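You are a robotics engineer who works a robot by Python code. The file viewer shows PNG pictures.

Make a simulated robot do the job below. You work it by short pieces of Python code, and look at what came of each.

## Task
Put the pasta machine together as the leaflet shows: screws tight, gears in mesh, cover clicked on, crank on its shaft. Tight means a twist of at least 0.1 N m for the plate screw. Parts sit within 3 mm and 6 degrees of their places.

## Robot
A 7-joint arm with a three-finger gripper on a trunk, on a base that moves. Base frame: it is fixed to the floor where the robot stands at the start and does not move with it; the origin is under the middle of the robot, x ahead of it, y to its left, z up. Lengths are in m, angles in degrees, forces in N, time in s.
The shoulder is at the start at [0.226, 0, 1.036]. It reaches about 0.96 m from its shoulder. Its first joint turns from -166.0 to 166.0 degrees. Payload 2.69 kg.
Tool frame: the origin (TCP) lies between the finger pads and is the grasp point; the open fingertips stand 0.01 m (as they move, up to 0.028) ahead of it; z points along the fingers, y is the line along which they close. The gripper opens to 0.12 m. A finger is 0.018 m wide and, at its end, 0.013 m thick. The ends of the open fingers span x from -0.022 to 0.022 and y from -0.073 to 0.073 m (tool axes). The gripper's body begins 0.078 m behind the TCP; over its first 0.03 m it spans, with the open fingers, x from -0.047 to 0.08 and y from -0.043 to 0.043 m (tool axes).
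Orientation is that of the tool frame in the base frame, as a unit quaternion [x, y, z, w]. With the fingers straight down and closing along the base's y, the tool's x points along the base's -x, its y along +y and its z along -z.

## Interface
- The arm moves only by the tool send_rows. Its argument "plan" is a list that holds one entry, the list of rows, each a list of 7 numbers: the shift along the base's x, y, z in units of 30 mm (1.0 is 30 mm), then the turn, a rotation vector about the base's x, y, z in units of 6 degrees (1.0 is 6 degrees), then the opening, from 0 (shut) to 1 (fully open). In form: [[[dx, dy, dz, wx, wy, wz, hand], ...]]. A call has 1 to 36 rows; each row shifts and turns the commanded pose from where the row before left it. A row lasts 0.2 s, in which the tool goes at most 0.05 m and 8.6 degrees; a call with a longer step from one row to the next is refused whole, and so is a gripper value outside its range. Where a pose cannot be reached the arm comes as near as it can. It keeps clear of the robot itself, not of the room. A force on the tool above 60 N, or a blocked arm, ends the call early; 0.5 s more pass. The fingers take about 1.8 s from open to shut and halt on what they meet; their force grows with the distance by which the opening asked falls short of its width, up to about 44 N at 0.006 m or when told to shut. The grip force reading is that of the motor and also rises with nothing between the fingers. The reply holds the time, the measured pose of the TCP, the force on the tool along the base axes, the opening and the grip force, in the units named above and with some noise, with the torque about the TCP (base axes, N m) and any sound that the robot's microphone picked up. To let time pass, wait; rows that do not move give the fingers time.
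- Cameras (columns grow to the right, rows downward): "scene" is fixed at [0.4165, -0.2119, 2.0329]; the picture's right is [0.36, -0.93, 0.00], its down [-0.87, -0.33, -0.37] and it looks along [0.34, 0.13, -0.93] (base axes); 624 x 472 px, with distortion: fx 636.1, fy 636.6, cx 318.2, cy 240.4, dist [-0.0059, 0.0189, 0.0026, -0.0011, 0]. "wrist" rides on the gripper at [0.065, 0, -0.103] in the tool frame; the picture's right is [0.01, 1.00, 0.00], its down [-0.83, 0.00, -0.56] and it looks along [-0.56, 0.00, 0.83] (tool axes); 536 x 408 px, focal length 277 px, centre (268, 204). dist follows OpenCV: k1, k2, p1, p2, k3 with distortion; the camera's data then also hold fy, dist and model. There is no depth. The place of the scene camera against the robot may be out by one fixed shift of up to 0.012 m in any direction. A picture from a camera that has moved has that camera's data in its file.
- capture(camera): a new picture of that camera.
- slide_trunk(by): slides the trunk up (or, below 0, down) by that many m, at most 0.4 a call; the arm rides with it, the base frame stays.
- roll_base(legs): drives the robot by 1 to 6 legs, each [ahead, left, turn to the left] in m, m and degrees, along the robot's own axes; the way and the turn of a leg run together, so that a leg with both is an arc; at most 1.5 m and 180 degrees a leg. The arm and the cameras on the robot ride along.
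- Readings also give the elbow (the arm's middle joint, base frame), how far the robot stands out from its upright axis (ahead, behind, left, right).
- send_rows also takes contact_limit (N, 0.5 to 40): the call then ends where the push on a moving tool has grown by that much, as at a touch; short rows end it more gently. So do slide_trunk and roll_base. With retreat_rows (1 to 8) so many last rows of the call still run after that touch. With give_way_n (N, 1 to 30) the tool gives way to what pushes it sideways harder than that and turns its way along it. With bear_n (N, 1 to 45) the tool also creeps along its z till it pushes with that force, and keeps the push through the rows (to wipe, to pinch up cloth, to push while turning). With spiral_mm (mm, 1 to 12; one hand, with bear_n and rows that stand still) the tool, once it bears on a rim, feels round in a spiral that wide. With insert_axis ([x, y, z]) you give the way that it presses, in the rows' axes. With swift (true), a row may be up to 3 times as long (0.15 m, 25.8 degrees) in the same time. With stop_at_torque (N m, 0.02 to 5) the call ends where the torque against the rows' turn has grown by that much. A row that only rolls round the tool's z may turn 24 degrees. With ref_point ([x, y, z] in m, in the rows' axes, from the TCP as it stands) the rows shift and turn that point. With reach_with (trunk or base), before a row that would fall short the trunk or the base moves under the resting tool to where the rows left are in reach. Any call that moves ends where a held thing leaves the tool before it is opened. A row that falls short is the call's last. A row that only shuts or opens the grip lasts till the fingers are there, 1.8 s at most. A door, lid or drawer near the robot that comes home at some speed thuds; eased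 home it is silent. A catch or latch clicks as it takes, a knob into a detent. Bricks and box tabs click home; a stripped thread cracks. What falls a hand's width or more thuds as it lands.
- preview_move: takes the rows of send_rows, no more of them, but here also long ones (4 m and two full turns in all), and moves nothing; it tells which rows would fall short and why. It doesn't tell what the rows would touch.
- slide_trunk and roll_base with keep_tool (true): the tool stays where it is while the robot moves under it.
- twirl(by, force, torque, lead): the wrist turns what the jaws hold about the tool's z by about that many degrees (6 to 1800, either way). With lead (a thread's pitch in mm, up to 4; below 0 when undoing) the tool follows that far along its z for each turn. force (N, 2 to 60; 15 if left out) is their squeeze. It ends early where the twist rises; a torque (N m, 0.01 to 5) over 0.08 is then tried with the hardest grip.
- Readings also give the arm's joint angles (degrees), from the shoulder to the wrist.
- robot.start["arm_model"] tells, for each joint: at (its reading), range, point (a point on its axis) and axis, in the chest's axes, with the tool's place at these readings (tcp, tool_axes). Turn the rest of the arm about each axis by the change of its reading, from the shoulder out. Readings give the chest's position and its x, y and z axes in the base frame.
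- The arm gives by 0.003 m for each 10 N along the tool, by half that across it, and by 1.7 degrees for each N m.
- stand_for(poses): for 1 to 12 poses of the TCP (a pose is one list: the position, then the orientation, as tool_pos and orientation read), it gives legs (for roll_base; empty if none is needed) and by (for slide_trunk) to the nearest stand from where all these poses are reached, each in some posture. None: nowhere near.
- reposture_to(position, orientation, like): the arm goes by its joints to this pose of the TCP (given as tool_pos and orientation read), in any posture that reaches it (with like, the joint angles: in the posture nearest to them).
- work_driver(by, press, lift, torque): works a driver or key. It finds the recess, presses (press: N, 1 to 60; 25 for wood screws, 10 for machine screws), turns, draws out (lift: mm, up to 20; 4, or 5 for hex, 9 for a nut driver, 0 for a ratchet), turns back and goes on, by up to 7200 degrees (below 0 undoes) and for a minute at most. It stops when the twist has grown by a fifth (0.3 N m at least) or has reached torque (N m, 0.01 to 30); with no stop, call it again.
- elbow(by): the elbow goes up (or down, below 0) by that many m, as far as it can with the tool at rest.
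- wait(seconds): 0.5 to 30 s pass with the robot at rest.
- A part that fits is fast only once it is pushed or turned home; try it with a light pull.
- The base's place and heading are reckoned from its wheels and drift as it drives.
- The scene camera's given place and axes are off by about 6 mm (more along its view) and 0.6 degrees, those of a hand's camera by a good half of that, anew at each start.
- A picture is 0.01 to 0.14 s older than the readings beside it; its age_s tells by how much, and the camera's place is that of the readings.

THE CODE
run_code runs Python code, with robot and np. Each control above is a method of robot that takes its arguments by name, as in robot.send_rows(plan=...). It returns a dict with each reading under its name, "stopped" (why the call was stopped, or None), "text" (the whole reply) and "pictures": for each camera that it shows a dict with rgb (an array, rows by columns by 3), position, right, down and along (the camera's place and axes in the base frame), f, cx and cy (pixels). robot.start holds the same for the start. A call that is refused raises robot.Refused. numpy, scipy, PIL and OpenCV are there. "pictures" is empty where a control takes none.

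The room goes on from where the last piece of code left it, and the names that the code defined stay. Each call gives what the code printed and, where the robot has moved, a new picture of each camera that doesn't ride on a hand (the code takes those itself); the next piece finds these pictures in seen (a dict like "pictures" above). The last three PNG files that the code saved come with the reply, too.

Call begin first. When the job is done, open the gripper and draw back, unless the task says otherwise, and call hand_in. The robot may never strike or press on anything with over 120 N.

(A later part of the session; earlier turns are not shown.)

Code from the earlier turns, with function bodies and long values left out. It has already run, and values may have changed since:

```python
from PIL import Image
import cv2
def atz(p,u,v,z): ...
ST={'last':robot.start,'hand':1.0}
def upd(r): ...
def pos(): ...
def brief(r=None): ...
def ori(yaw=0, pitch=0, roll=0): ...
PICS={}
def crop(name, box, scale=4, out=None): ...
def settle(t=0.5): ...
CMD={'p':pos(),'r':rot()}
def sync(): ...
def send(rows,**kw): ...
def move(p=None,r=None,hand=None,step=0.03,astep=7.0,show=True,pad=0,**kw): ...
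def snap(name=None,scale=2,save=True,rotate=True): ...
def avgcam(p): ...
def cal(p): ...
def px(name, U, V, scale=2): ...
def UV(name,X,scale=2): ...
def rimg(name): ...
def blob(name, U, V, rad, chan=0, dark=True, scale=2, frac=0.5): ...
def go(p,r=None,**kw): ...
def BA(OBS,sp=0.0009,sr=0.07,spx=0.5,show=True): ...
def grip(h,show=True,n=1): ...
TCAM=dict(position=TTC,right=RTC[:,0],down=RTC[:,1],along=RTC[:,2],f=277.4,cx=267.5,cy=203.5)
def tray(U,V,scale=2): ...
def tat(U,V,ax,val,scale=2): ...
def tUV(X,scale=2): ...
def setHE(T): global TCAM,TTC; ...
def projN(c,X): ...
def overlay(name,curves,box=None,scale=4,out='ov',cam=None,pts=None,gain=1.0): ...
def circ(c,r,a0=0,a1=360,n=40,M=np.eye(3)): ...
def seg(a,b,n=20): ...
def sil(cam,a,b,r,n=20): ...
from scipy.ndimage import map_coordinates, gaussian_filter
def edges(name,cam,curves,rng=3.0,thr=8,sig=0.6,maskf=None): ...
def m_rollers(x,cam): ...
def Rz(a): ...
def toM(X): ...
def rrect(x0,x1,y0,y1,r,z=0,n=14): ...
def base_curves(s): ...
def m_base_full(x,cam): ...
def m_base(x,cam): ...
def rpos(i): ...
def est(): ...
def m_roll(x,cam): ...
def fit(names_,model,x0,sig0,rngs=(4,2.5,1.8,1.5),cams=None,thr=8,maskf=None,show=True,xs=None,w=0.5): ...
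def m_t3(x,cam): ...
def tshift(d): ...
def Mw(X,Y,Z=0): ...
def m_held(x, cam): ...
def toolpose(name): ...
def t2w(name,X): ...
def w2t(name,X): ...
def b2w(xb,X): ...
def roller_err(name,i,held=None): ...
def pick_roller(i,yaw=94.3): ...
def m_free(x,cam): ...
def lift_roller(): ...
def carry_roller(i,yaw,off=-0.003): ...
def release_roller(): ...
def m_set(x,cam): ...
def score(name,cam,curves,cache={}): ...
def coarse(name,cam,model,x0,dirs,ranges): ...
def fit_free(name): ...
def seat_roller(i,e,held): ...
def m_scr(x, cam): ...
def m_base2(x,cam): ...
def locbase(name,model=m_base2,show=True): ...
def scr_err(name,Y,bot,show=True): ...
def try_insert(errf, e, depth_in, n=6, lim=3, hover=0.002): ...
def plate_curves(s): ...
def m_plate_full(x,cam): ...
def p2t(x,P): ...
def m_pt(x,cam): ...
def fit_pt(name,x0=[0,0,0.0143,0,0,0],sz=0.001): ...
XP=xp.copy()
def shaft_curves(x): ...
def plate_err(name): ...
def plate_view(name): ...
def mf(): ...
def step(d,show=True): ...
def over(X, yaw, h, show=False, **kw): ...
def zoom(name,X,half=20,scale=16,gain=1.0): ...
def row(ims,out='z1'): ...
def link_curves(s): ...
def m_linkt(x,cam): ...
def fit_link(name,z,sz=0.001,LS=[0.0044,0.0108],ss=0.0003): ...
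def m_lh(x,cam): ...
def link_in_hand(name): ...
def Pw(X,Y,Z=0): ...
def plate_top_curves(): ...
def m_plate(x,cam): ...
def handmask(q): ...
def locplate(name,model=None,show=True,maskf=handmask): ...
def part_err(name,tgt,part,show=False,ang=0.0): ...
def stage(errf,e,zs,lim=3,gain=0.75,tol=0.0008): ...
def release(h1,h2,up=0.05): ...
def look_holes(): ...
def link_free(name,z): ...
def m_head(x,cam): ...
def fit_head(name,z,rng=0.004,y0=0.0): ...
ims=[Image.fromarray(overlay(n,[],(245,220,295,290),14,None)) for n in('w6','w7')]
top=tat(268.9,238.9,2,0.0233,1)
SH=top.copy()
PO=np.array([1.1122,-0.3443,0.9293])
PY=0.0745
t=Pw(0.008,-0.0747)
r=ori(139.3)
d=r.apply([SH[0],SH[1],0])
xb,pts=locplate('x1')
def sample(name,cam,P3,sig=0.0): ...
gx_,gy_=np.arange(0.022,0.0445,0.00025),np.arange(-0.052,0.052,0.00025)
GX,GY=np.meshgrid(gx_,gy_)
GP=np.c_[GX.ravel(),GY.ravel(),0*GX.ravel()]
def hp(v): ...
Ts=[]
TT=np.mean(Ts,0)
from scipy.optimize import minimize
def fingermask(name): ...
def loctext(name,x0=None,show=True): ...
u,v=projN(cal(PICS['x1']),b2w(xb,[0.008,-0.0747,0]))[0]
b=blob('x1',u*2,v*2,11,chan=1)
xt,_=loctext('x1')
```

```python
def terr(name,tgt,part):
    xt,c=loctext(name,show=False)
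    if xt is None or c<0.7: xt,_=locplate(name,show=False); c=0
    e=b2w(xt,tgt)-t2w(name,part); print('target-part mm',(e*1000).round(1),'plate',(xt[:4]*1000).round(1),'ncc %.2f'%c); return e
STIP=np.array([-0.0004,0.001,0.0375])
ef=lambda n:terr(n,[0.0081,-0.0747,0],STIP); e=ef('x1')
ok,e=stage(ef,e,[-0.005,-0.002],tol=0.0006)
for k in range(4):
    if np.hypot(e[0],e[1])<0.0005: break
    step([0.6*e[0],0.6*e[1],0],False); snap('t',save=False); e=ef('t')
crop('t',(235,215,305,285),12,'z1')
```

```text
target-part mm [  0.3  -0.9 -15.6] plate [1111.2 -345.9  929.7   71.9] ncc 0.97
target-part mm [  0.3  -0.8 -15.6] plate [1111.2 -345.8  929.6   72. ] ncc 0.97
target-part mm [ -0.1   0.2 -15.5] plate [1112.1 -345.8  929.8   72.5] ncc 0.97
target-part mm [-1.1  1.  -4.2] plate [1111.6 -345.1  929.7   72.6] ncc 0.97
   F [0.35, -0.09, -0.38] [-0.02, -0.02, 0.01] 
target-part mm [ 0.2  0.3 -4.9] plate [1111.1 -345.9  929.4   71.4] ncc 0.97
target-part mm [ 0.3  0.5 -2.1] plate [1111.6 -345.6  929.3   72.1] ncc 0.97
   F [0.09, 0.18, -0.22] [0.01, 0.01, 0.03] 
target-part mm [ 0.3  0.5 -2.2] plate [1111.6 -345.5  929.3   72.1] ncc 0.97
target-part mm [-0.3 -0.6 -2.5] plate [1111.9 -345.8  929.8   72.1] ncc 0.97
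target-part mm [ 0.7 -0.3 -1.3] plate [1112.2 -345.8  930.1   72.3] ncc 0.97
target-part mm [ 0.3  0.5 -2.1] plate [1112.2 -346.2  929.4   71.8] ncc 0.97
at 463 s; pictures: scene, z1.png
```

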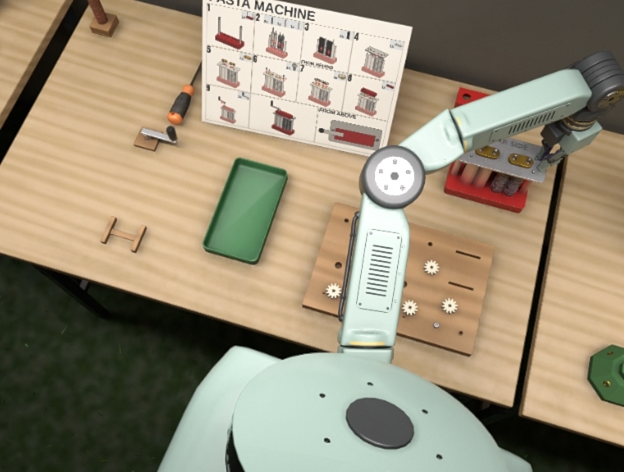

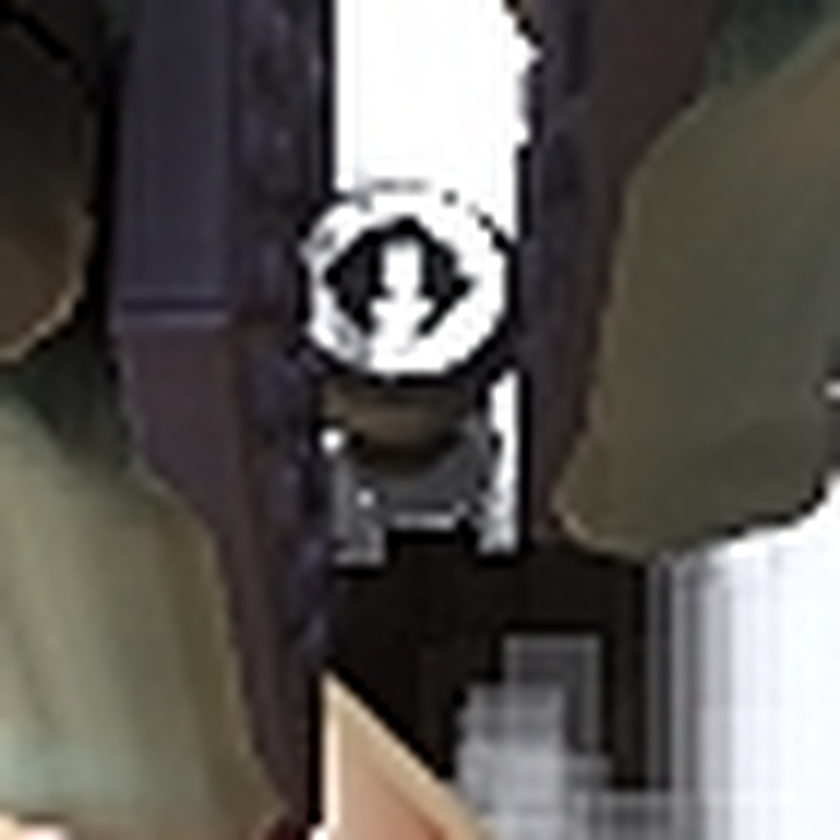

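```python
f=step([0.4*e[0],0.4*e[1],-0.0025]); snap('t',save=False); e=ef('t')
for k in range(8):
    if f[2]>1.2 or e[2]>0.0062: break
    f=step([0,0,-0.001]); snap('t',save=False); e=ef('t')
crop('t',(215,195,325,305),8,'z1')
```

```text
p [ 1.1269 -0.42    0.9673] F [ 0.05  0.06 -0.16] T [-0.02, -0.01, 0.02] 
target-part mm [-0.6  0.3  0.7] plate [1111.3 -345.9  930.3   72.1] ncc 0.97
p [ 1.1279 -0.4189  0.9647] F [-0.03 -0.14 -0.13] T [0.03, -0.01, -0.02] 
target-part mm [-0.6  0.1  1.9] plate [1111.8 -346.5  929.5   72.7] ncc 0.97
p [ 1.1274 -0.4191  0.9646] F [-0.35  0.56 -0.13] T [0.05, -0.01, -0.01] 
target-part mm [-0.5  0.3  3. ] plate [1112.  -345.4  929.9   71.9] ncc 0.97
p [ 1.126  -0.4182  0.9625] F [0.16 0.51 0.51] T [0.01, -0.01, 0.01] 
target-part mm [0.4 0.4 3.8] plate [1111.9 -345.1  929.2   71.6] ncc 0.97
p [ 1.1258 -0.4182  0.9624] F [0.13 0.25 2.31] T [0.05, -0.03, 0.0] 
target-part mm [0.6 0.4 3.9] plate [1111.9 -345.1  929.1   71.8] ncc 0.97
at 468 s; pictures: scene, z1.png
```

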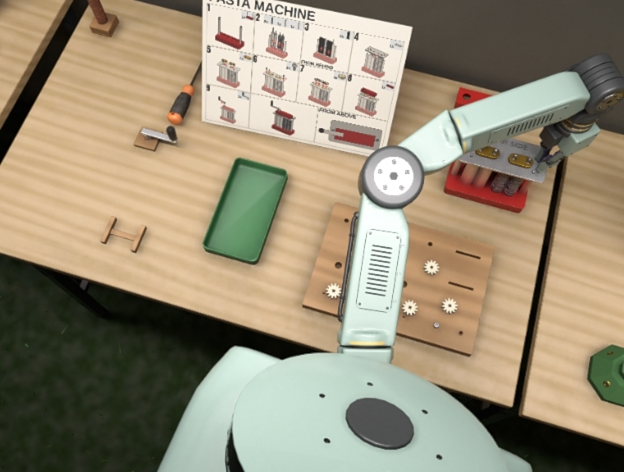

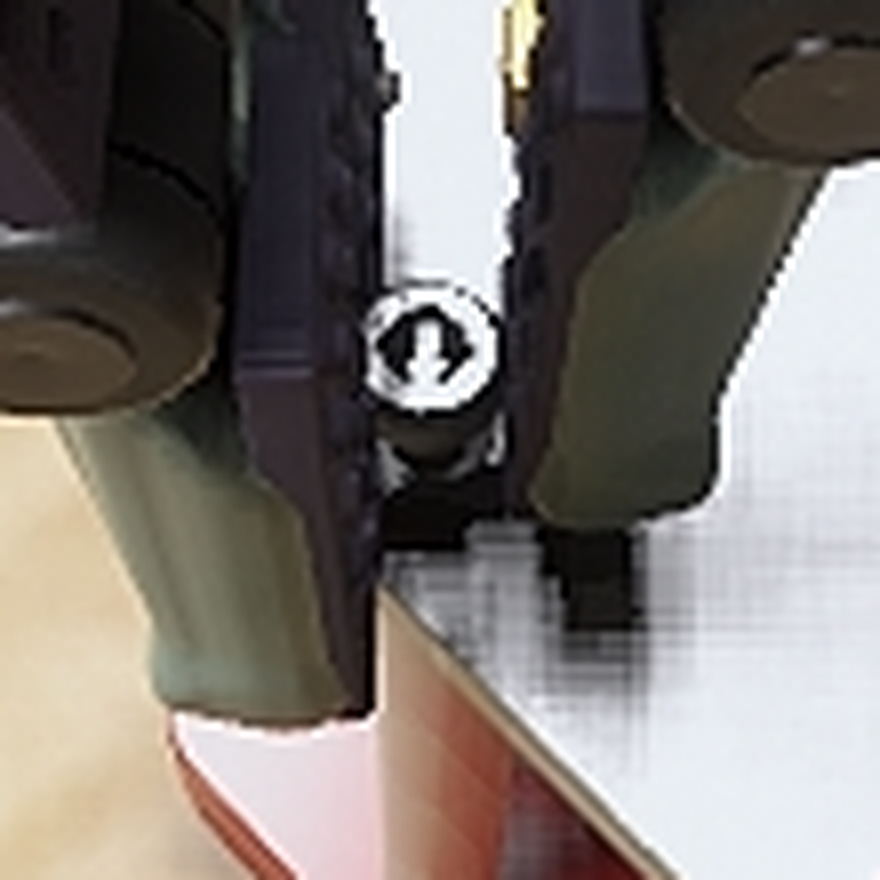

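```python
def ft(n=12):
    F=[];T=[]
    for i in range(n):
        r=settle(); F.append(r['mean force']); T.append(r['torque'])
    return np.mean(F,0),np.mean(T,0),np.std(T,0)/np.sqrt(n)
step([0,0,-0.0008])
F,T,s=ft(16); print(F,T,s)
```

```text
p [ 1.1258 -0.4182  0.9624] F [-0.02  0.15  2.65] T [0.04, -0.01, 0.01] 
[-0.1431 -0.2362  2.3937] [ 0.0356 -0.0081  0.    ] [0.0041 0.0058 0.005 ]
at 477 s; pictures: scene
```

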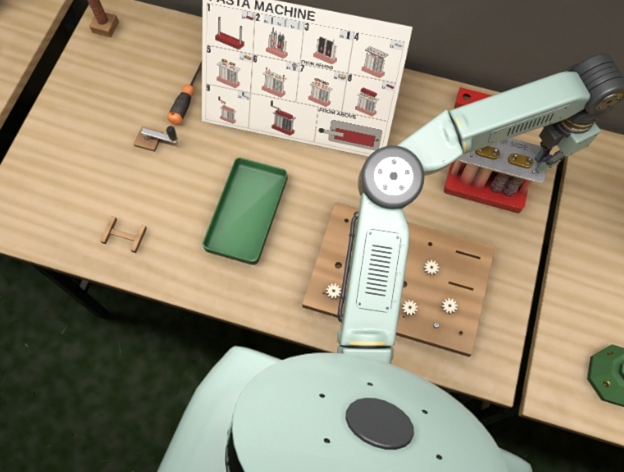

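```python
f=step([0,0,0.0012])
if f[2]>0.8: f=step([0,0,0.0007])
snap('t',save=False); e=ef('t')
grip(0.065,n=2,show=False); grip(0.11,n=3); snap('x2',save=False)
move(CMD['p']+[0,0,0.015],step=0.004,show=False,pad=1); grip(0.5,show=False); move(CMD['p']+[0,0,0.02],step=0.01,pad=1,show=False)
snap('x3',save=False)
PRt=Pw(0.008,-0.0747,0.005)
row([zoom('x2',PRt,22,16),zoom('x3',PRt,22,16)])
```

```text
p [ 1.1265 -0.4179  0.9627] F [-0.77 -0.31  1.1 ] T [-0.01, -0.01, -0.01] 
p [ 1.1258 -0.4181  0.9625] F [-0.14  0.16  0.16] T [0.05, -0.03, -0.01] 
target-part mm [0.8 0.2 3.9] plate [1112.1 -345.2  929.2   72.6] ncc 0.97
t482 p [ 1.1268 -0.4168  0.9669] z [ 0.004 -0.001 -1.   ] yaw 139.3 F [0.5, 1.1, 0.7] T [-0.01, -0.01, 0.01] w 0.0132 ff 0.0 J [-20.7, 108.8, 90.5, 69.1, 72.4, 95.9, -8.9] | None ['mean force: [-0.17, -0.57, 0.71]', "joints allow a turn about the tool's z of: [180.0, -170.0]"]
at 486 s; pictures: scene, z1.png
```

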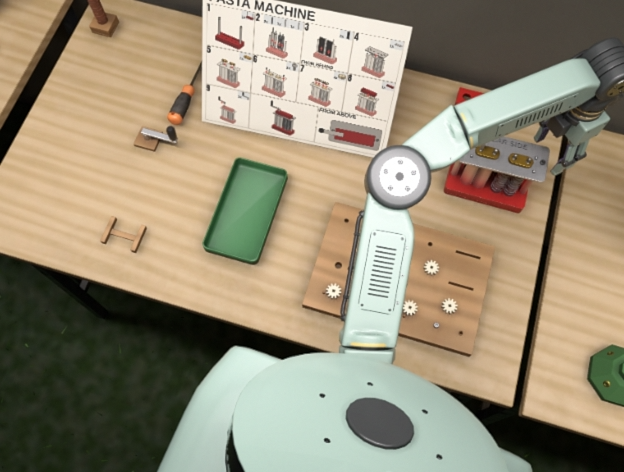

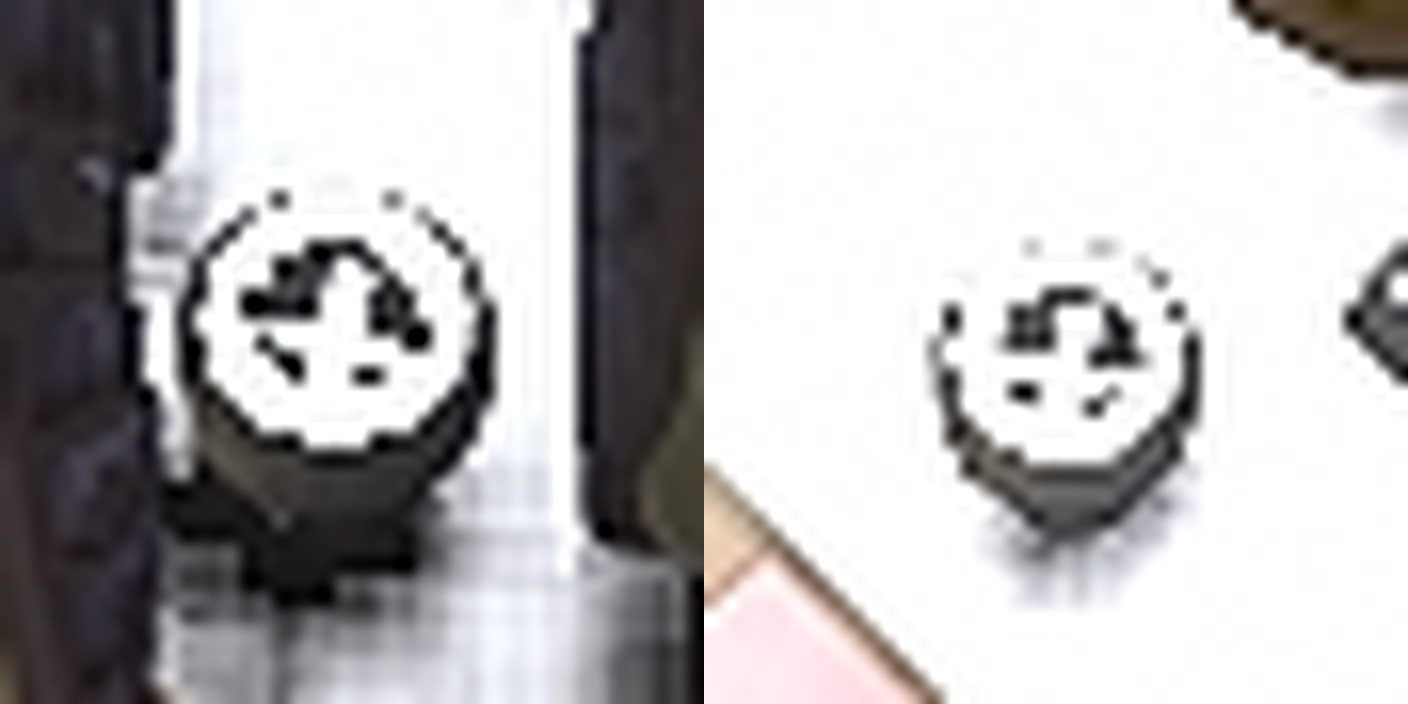

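```python
go([1.11,-0.43,1.01],ori(94.3),hand=1.0,show=False)
go([1.124,-0.455,0.975],ori(94.3,25),show=False)
go([1.124,-0.445,0.935],ori(94.3,45),pad=2,step=0.015); snap('x4')
xt,_=loctext('x4'); 
c=b2w(xt,[0.008,-0.0747,0])
u,v=projN(cal(PICS['x4']),c)[0].astype(int)
overlay('x4',[circ(c,0.0036)]+[circ(c+[0,0,h],0.00525) for h in(0.005,0.010)],(u-30,v-40,u+30,v+20),14,'ov1');
crop('x4',(u-30,v-40,u+30,v+20),14,'z1')
```

```text
t490 p [ 1.124  -0.4458  0.9375] z [-0.056  0.703 -0.709] yaw 94.4 F [-0.7, 0.6, -0.3] T [-0.02, 0.02, -0.01] w 0.12 ff 0.0 J [15.7, 108.5, 129.9, 39.1, 77.7, 115.9, 45.7] | None ['mean force: [0.25, 0.25, -0.56]', "joints allow a turn about the tool's z of: [120.0, -220.0]"]
text [1113.9 -348.4  928.6   82.9    0.     0. ] ncc 0.31 vis 0.92
at 490 s; pictures: scene, x4.png, ov1.png, z1.png
```

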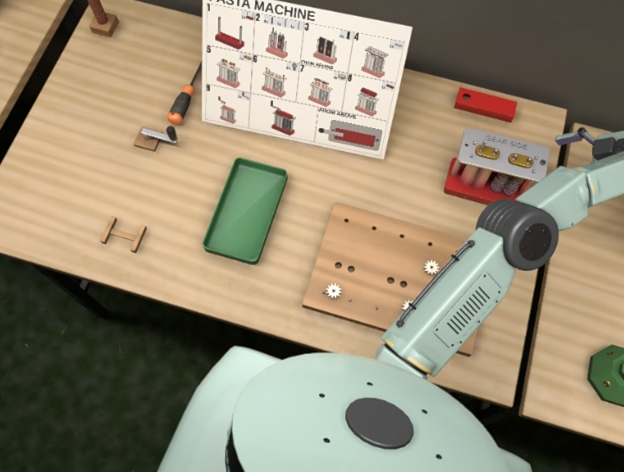

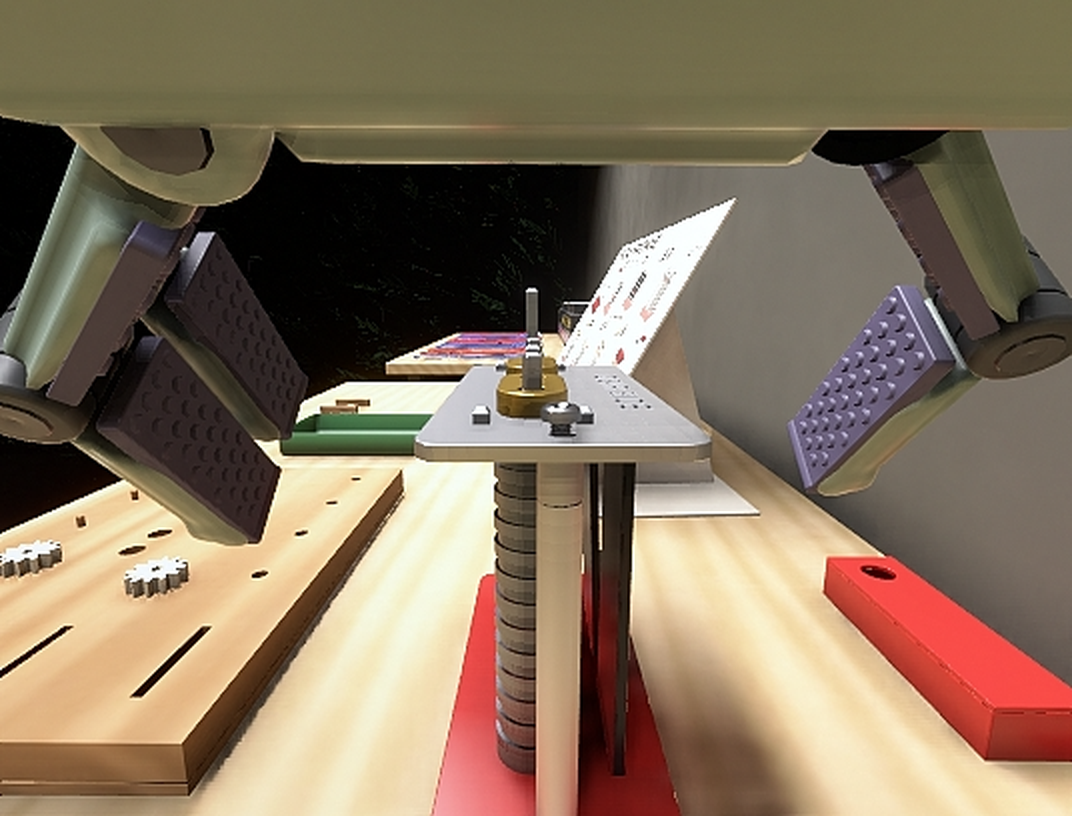

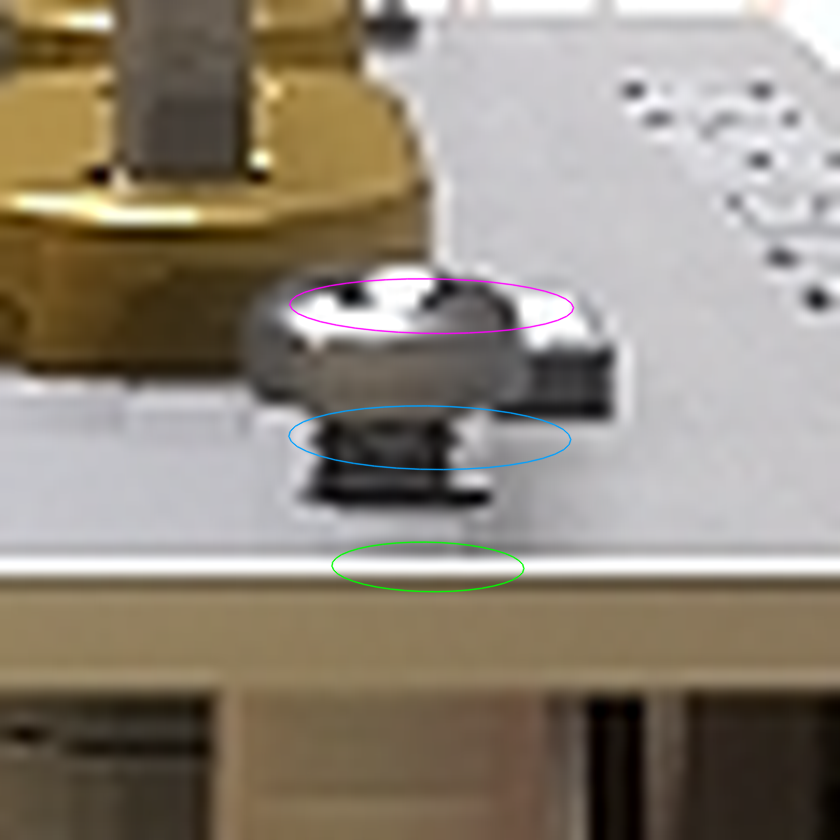

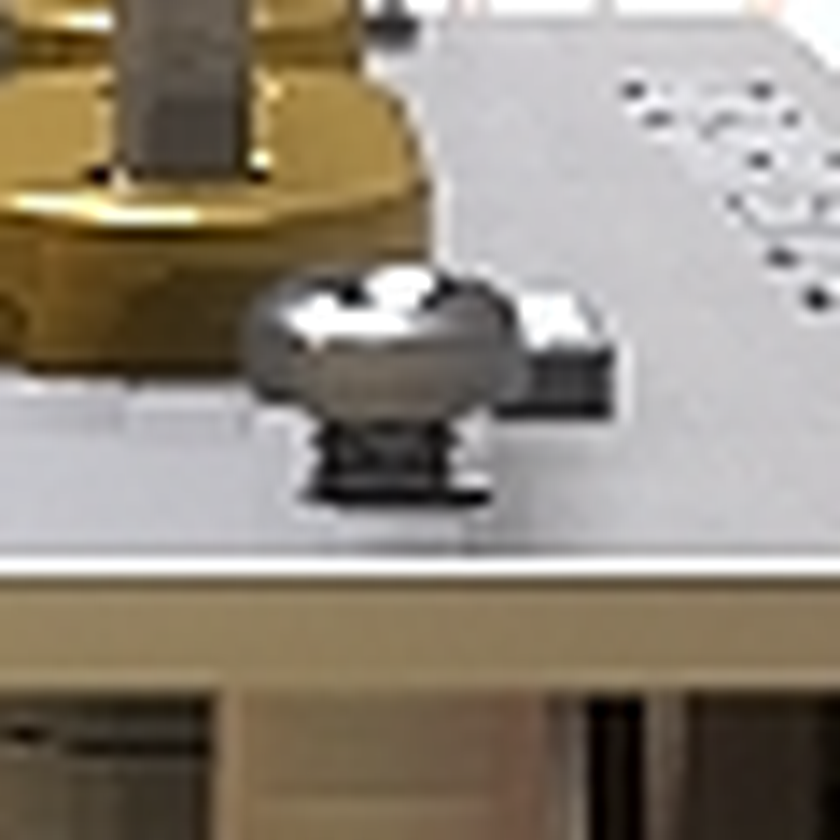

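```python
go([1.124,-0.455,0.975],ori(94.3,25),show=False)
go([1.10,-0.43,1.01],ori(94.3),show=False)
go([0.86,-0.35,1.03],ori(94.3),hand=0.2)
r=upd(robot.slide_trunk(by=-0.1)); sync(); brief(); print(r['elbow'])
go([0.7818,-0.3325,0.88],ori(94.3),show=False)
go([0.7818,-0.3325,0.845],pad=2,step=0.01,hand=0.15); print(ST['last']['elbow']); snap('w2',save=False)
x=fit_head('w2',pos()[2]-0.8085)
```

```text
t495 p [ 0.8574 -0.3526  1.0322] z [ 0.003 -0.003 -1.   ] yaw 94.1 F [0.5, -0.4, -0.7] T [0.02, 0.02, -0.01] w 0.0234 ff 0.1 J [-53.2, 112.4, 61.8, 123.1, 55.8, 98.9, 7.1] | None ["joints allow a turn about the tool's z of: [170.0, -180.0]"]
t496 p [ 0.8578 -0.3519  0.934 ] z [ 0.001 -0.001 -1.   ] yaw 94.1 F [-0.3, 1.0, -0.7] T [0.01, 0.02, 0.01] w 0.0234 ff 0.0 J [-52.9, 112.0, 61.8, 123.0, 55.9, 99.4, 7.0] | None []
[0.7629, -0.0092, 1.0909]
t499 p [ 0.7796 -0.3324  0.8445] z [ 0.001 -0.001 -1.   ] yaw 94.1 F [0.6, -0.6, 0.5] T [-0.01, -0.01, -0.01] w 0.0178 ff 0.1 J [-60.0, 106.5, 64.4, 143.6, 59.9, 91.0, -2.0] | None ['mean force: [0.28, -0.33, -0.12]', "joints allow a turn about the tool's z of: [180.0, -70.0]"]
[0.7369, 0.0246, 1.0568]
fit n 45 med 0.15 inl 0.98 x*1e3 [-0.9  0.1 36.   5.1  6.1] sd [0.2 0.1 0.4 0.1 0.4]
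at 499 s; pictures: scene, ov1.png
```

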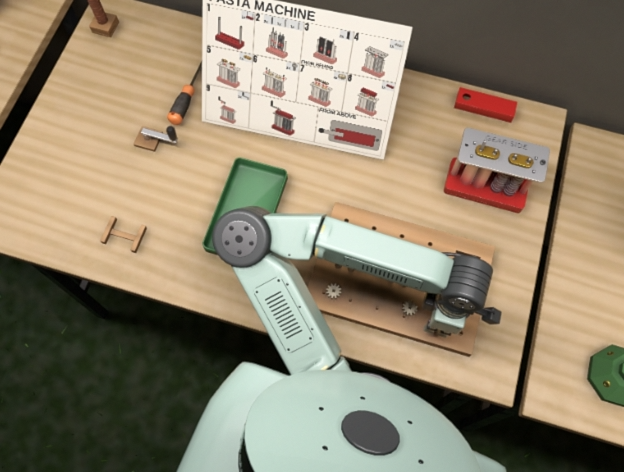

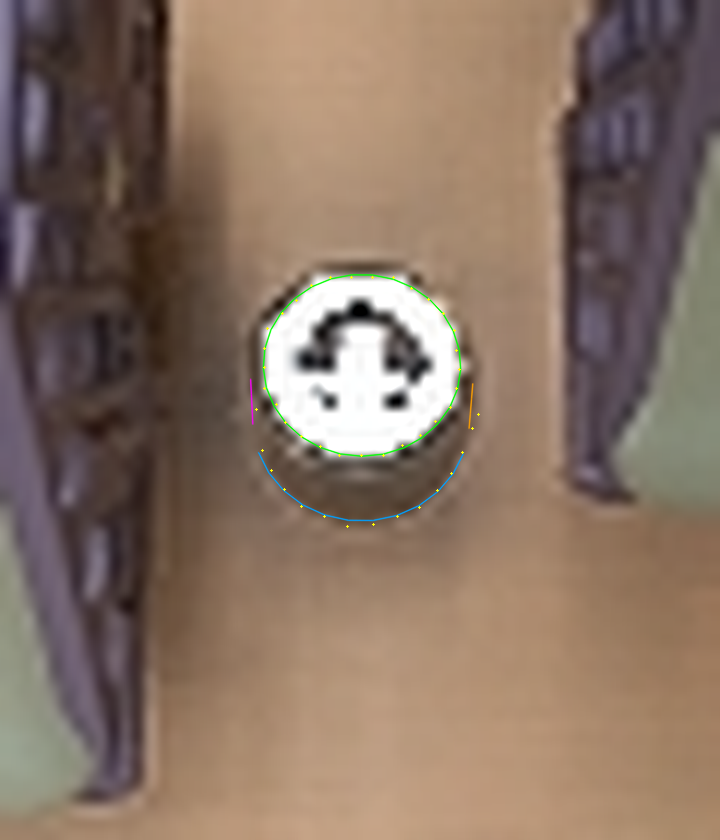

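```python
move(tshift([x[0],x[1]-0.0006,0.009]),pad=2,step=0.003); snap('w3',save=False)
x=fit_head('w3',pos()[2]-0.8085)
step(CMD['r'].apply([0.8*x[0],0.8*(x[1]-0.0006),0.001]))
for k in range(9):
    f=step([0,0,-0.0007])
    if f[2]>1.0: break
snap('w3',save=False); x=fit_head('w3',pos()[2]-0.8085)
for k in range(4):
    f=step(CMD['r'].apply([0.7*x[0],0.7*(x[1]-0.0006),-0.0005 if k==0 else 0]))
    snap('w3',save=False); x=fit_head('w3',pos()[2]-0.8085)
    if np.hypot(x[0],x[1]-0.0006)<0.0006: break
grip(0.07,n=4); grip(0.035,n=4); snap('w5',save=False)
move(CMD['p']+[0,0,0.02],step=0.003,pad=2)
move(CMD['p']+[0.01,0,0.06],step=0.012,pad=2); snap('w8',save=False)
ims=[Image.fromarray(overlay(n,[],(245,220,295,290),10,None)) for n in('w5','w8','w7')]; row(ims)
```

```text
t501 p [ 0.7821 -0.3322  0.8357] z [ 0.001 -0.001 -1.   ] yaw 94.1 F [0.0, -0.4, 0.1] T [0.03, -0.02, -0.02] w 0.0178 ff 0.0 J [-60.3, 105.9, 66.0, 144.1, 61.4, 90.4, -1.8] | None ['mean force: [-0.19, -0.45, -0.11]', "joints allow a turn about the tool's z of: [180.0, -70.0]"]
fit n 45 med 0.19 inl 0.93 x*1e3 [ 0.6  2.  27.2  5.2  5.9] sd [0.2 0.1 0.4 0.1 0.4]
p [ 0.7814 -0.3318  0.8349] F [-0.12  0.14  0.  ] T [-0.04, -0.03, 0.01] 
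p [ 0.7816 -0.3317  0.8339] F [-0.19  0.02 -0.14] T [0.0, -0.01, -0.03] 
p [ 0.7816 -0.3321  0.834 ] F [-0.14  0.31  0.2 ] T [-0.02, 0.0, 0.02] 
p [ 0.7815 -0.3321  0.834 ] F [ 0.17 -0.12 -0.29] T [0.0, 0.01, 0.0] 
p [ 0.7811 -0.3334  0.8331] F [-0.17  0.05 -0.25] T [0.02, -0.02, 0.03] 
p [ 0.7811 -0.3333  0.8331] F [-0.25 -0.06 -0.19] T [-0.02, 0.0, 0.0] 
p [ 0.7813 -0.333   0.8315] F [0.72 0.33 2.73] T [-0.02, 0.01, 0.0] 
fit n 45 med 0.15 inl 1.00 x*1e3 [-0.8  0.9 23.   5.2  6. ] sd [0.2 0.1 0.4 0.1 0.4]
p [ 0.7813 -0.333   0.8315] F [0.28 0.6  2.91] T [0.05, -0.02, 0.04] 
fit n 45 med 0.15 inl 1.00 x*1e3 [-0.8  0.9 23.   5.2  6. ] sd [0.2 0.1 0.4 0.1 0.4]
p [ 0.7804 -0.332   0.8322] F [ 0.63 -1.34  2.89] T [-0.02, 0.01, 0.02] 
fit n 45 med 0.12 inl 0.93 x*1e3 [-0.5  0.5 23.7  5.1  6.3] sd [0.2 0.1 0.4 0.1 0.4]
t510 p [ 0.7812 -0.3313  0.8318] z [ 0.003 -0.003 -1.   ] yaw 94.3 F [1.4, -0.9, -1.0] T [0.01, -0.01, -0.03] w 0.0089 ff 24.4 J [-60.5, 105.7, 66.6, 144.8, 62.2, 89.8, -2.4] | None ['mean force: [1.16, -0.94, 1.04]', "joints allow a turn about the tool's z of: [180.0, -70.0]"]
t511 p [ 0.7813 -0.3314  0.8317] z [ 0.002 -0.004 -1.   ] yaw 94.3 F [0.6, 0.0, 0.2] T [-0.02, 0.03, -0.01] w 0.0089 ff 25.8 J [-60.4, 105.7, 66.6, 144.8, 62.2, 89.8, -2.4] | None ['mean force: [0.43, -0.38, 0.02]', "joints allow a turn about the tool's z of: [180.0, -70.0]"]
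t513 p [ 0.7798 -0.3308  0.8517] z [ 0.003 -0.003 -1.   ] yaw 94.5 F [0.1, 0.0, 0.5] T [-0.02, -0.01, 0.03] w 0.0085 ff 22.6 J [-60.7, 106.6, 63.1, 143.3, 58.9, 91.6, -1.8] | None ['mean force: [0.07, 0.02, 0.32]', "joints allow a turn about the tool's z of: [180.0, -60.0]"]
t515 p [ 0.7904 -0.3333  0.9111] z [ 0.003 -0.003 -1.   ] yaw 94.3 F [-0.4, -0.1, -1.1] T [-0.01, 0.02, -0.02] w 0.0083 ff 21.6 J [-59.7, 109.8, 55.8, 135.7, 51.8, 97.1, 0.6] | None ['mean force: [-0.05, 0.21, 0.91]', "joints allow a turn about the tool's z of: [180.0, -50.0]"]
at 515 s; pictures: scene, ov1.png, z1.png
```

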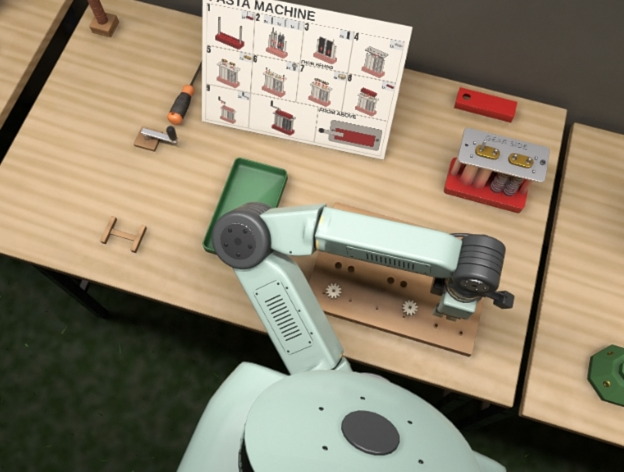

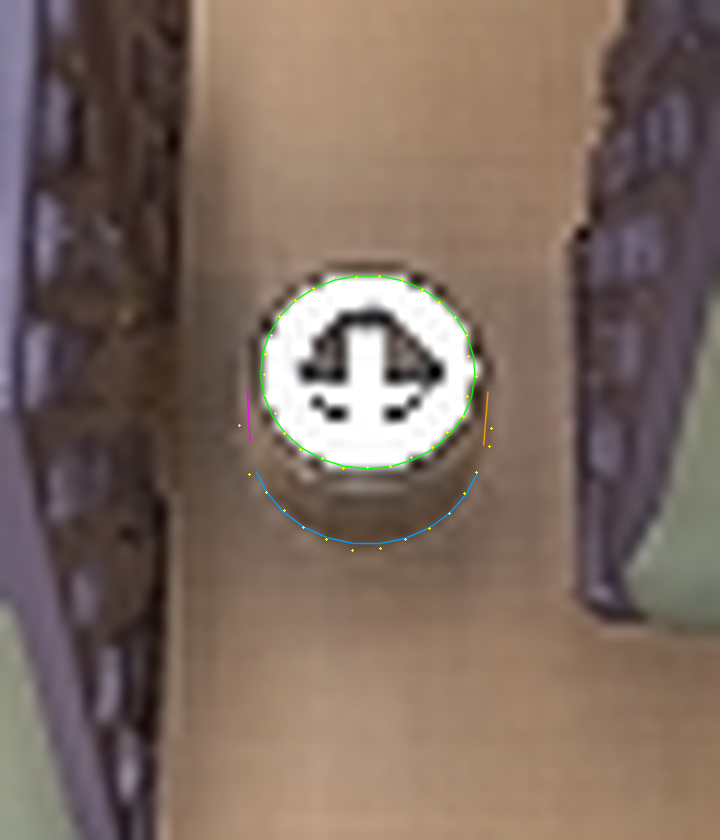

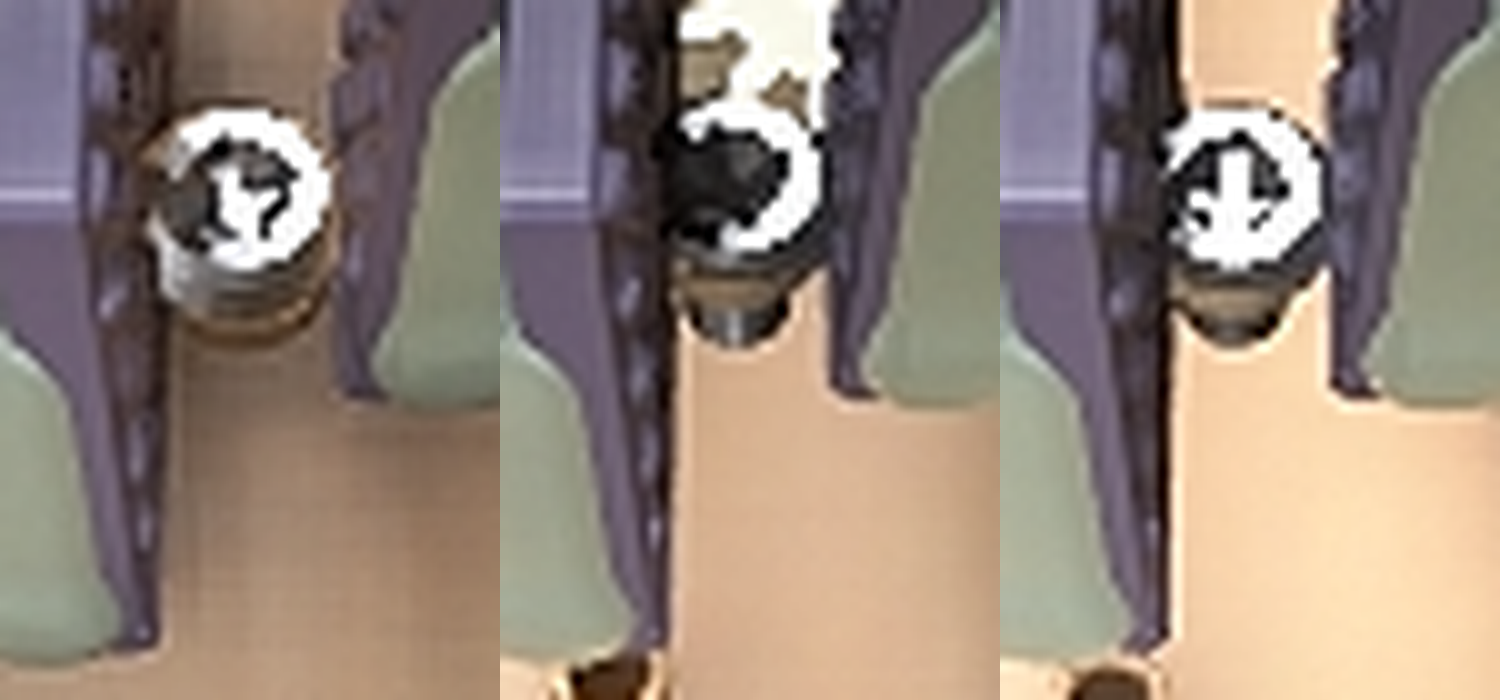

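```python
go([0.86,-0.33,0.93],show=False)
r=upd(robot.slide_trunk(by=0.1)); sync(); brief()
PO=np.array([1.1119,-0.3450,0.9294]); PY=0.072
STIP=np.array([-0.0004,0.0009,0.0375])
t=Pw(0.008,0.0747); r=ori(49.3); d=r.apply([STIP[0],STIP[1],0])
go([1.05,-0.27,1.02],r,show=False)
go([t[0]-d[0],t[1]-d[1],1.015],r,show=False)
go([t[0]-d[0],t[1]-d[1],0.982],r,pad=2,step=0.005); snap('x1')
xt,_=loctext('x1'); xb,_=locplate('x1')
c=b2w(xt,[0.008,0.0747,0]); u,v=projN(cal(PICS['x1']),c)[0]
b=blob('x1',u*2,v*2,11,chan=1); print(b, atz(*px('x1',b[0],b[1]),xt[2]),c,t2w('x1',STIP))
overlay('x1',[circ(c,0.0036)],(235,215,305,285),12,'ov1');
```

```text
t517 p [ 0.8594 -0.3316  1.0318] z [ 0.002 -0.004 -1.   ] yaw 94.5 F [0.7, -0.2, 0.2] T [0.02, -0.01, 0.0] w 0.0083 ff 21.7 J [-55.8, 110.7, 60.2, 123.0, 56.0, 101.2, 9.1] | None []
t522 p [ 1.1173 -0.2701  0.9814] z [ 0.003  0.008 -1.   ] yaw 49.2 F [0.1, -0.4, 0.0] T [0.02, 0.0, 0.01] w 0.0083 ff 21.7 J [-38.4, 103.9, 79.5, 77.1, 78.8, 103.3, 89.3] | None ['mean force: [0.32, -0.01, -0.27]', "joints allow a turn about the tool's z of: [80.0, -270.0]"]
text [1112.6 -343.9  929.4   89.8    0.     0. ] ncc 0.97 vis 0.87
fit n 32 med 0.18 inl 0.78 x*1e3 [1111.3 -343.5  929.5   72.5    0.    -0. ] sd [0.2 0.3 0.6 3.6 2.  2. ]
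(527.6988824224021, 530.0049046896087, np.float64(28.039711462031185)) [ 1.113  -0.2683  0.9294] [ 1.1138 -0.2688  0.9294] [ 1.1165 -0.2686  0.944 ]
at 522 s; pictures: scene, x1.png, ov1.png
```

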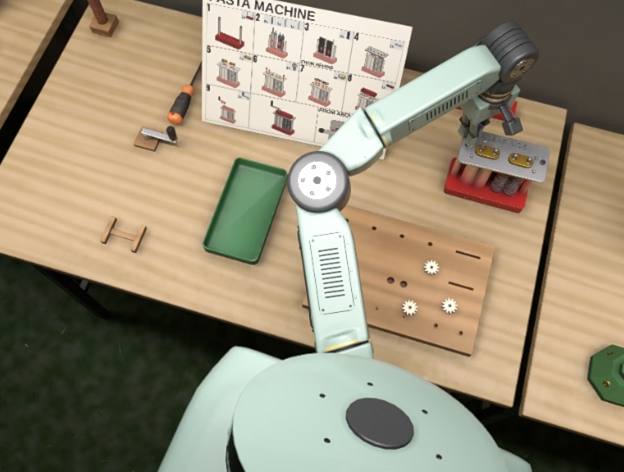

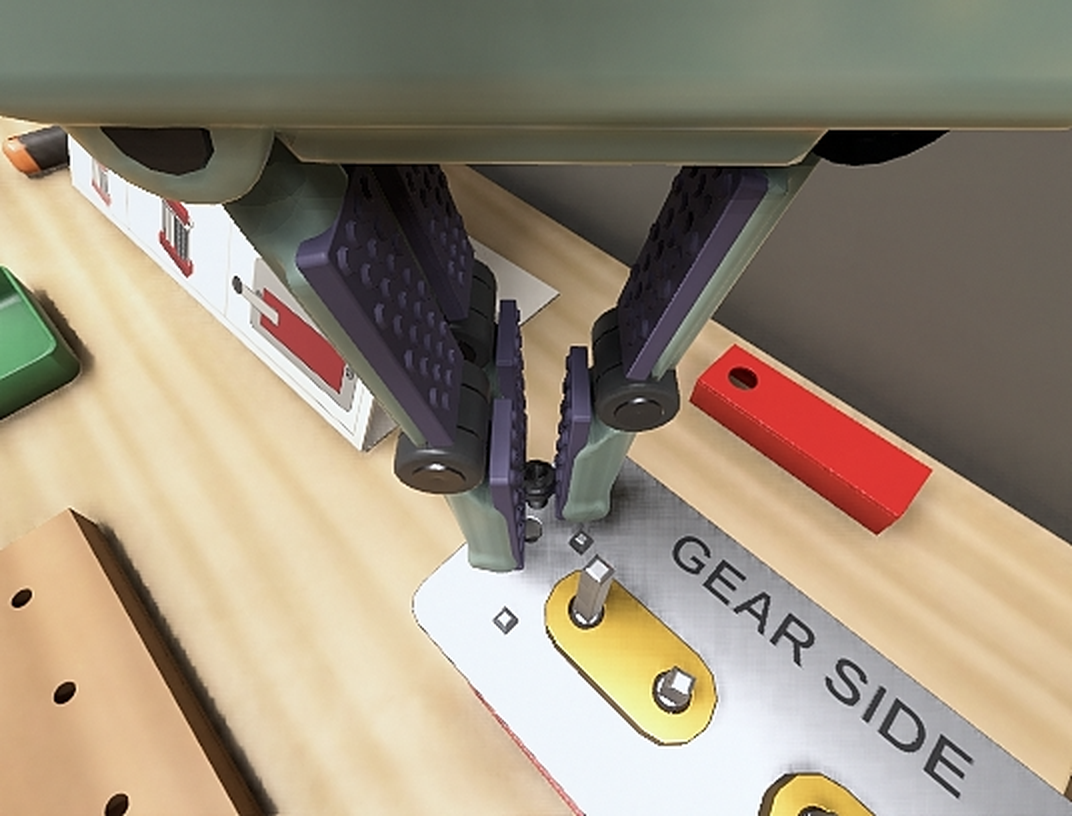

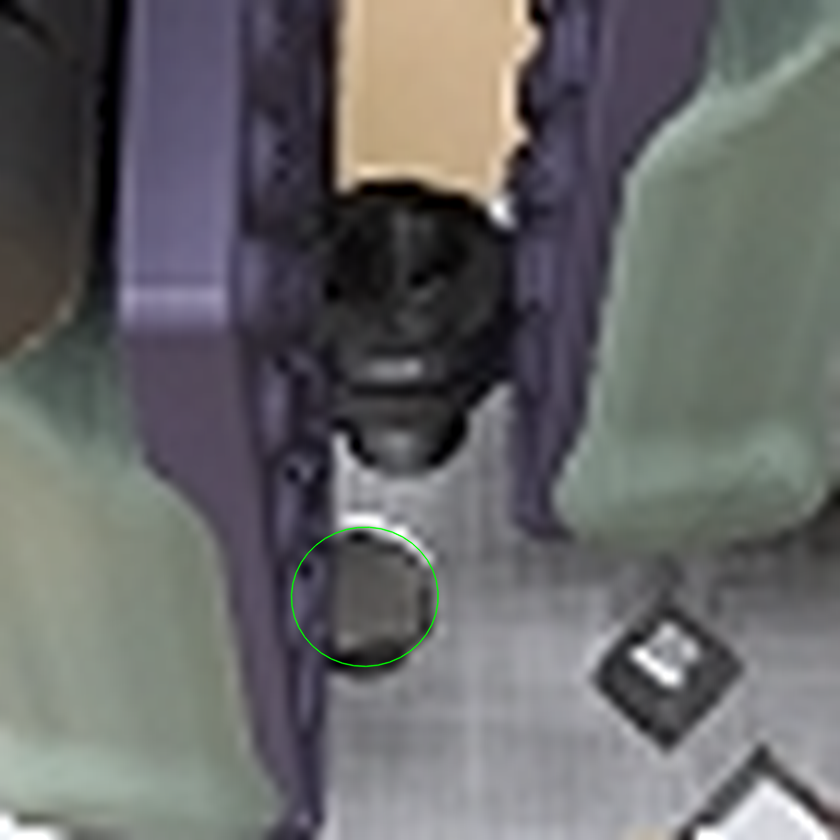

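```python
import inspect
print(pos(), CMD)
```

```text
[ 1.1173 -0.2701  0.9814] {'p': array([ 1.1149, -0.2708,  0.982 ]), 'r': Rotation.from_matrix(array([[-0.6521, -0.7581,  0.    ],
                            [-0.7581,  0.6521, -0.    ],
                            [ 0.    , -0.    , -1.    ]]))}
at 522 s; pictures: none, as the robot has not moved
```

```python
move(CMD['p']+[-0.003,0,-0.005],step=0.003,pad=2)
snap('x2')
ef=lambda n:terr(n,[0.0076,0.075,0],STIP)
e=ef('x2')
xt,c=loctext('x2')
tip=t2w('x2',STIP); print(tip, b2w(xt,[0.0076,0.075,0]))
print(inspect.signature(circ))
q=projN(cal(PICS['x2']),np.array([tip]))[0]; print(q)
box=(int(q[0]-60),int(q[1]-50),int(q[0]+60),int(q[1]+50))
h=b2w(xt,[0.0076,0.075,0])
overlay('x2',[circ(h,0.0033),np.array([tip]),circ([tip[0],tip[1],h[2]],0.003)],box=box,scale=8)
crop('x2',box,8)
```

```text
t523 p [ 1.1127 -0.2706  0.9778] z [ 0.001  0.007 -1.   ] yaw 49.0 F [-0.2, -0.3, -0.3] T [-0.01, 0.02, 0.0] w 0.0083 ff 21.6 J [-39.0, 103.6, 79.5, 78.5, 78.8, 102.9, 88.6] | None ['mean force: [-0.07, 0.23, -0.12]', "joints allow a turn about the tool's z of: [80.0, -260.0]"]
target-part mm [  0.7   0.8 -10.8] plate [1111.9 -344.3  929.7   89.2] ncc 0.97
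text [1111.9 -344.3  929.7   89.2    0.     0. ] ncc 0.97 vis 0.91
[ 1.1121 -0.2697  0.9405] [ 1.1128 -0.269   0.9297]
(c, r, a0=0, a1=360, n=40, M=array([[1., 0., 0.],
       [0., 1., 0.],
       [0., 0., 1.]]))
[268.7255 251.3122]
at 523 s; pictures: scene, x2.png, ov.png, x2c.png
```

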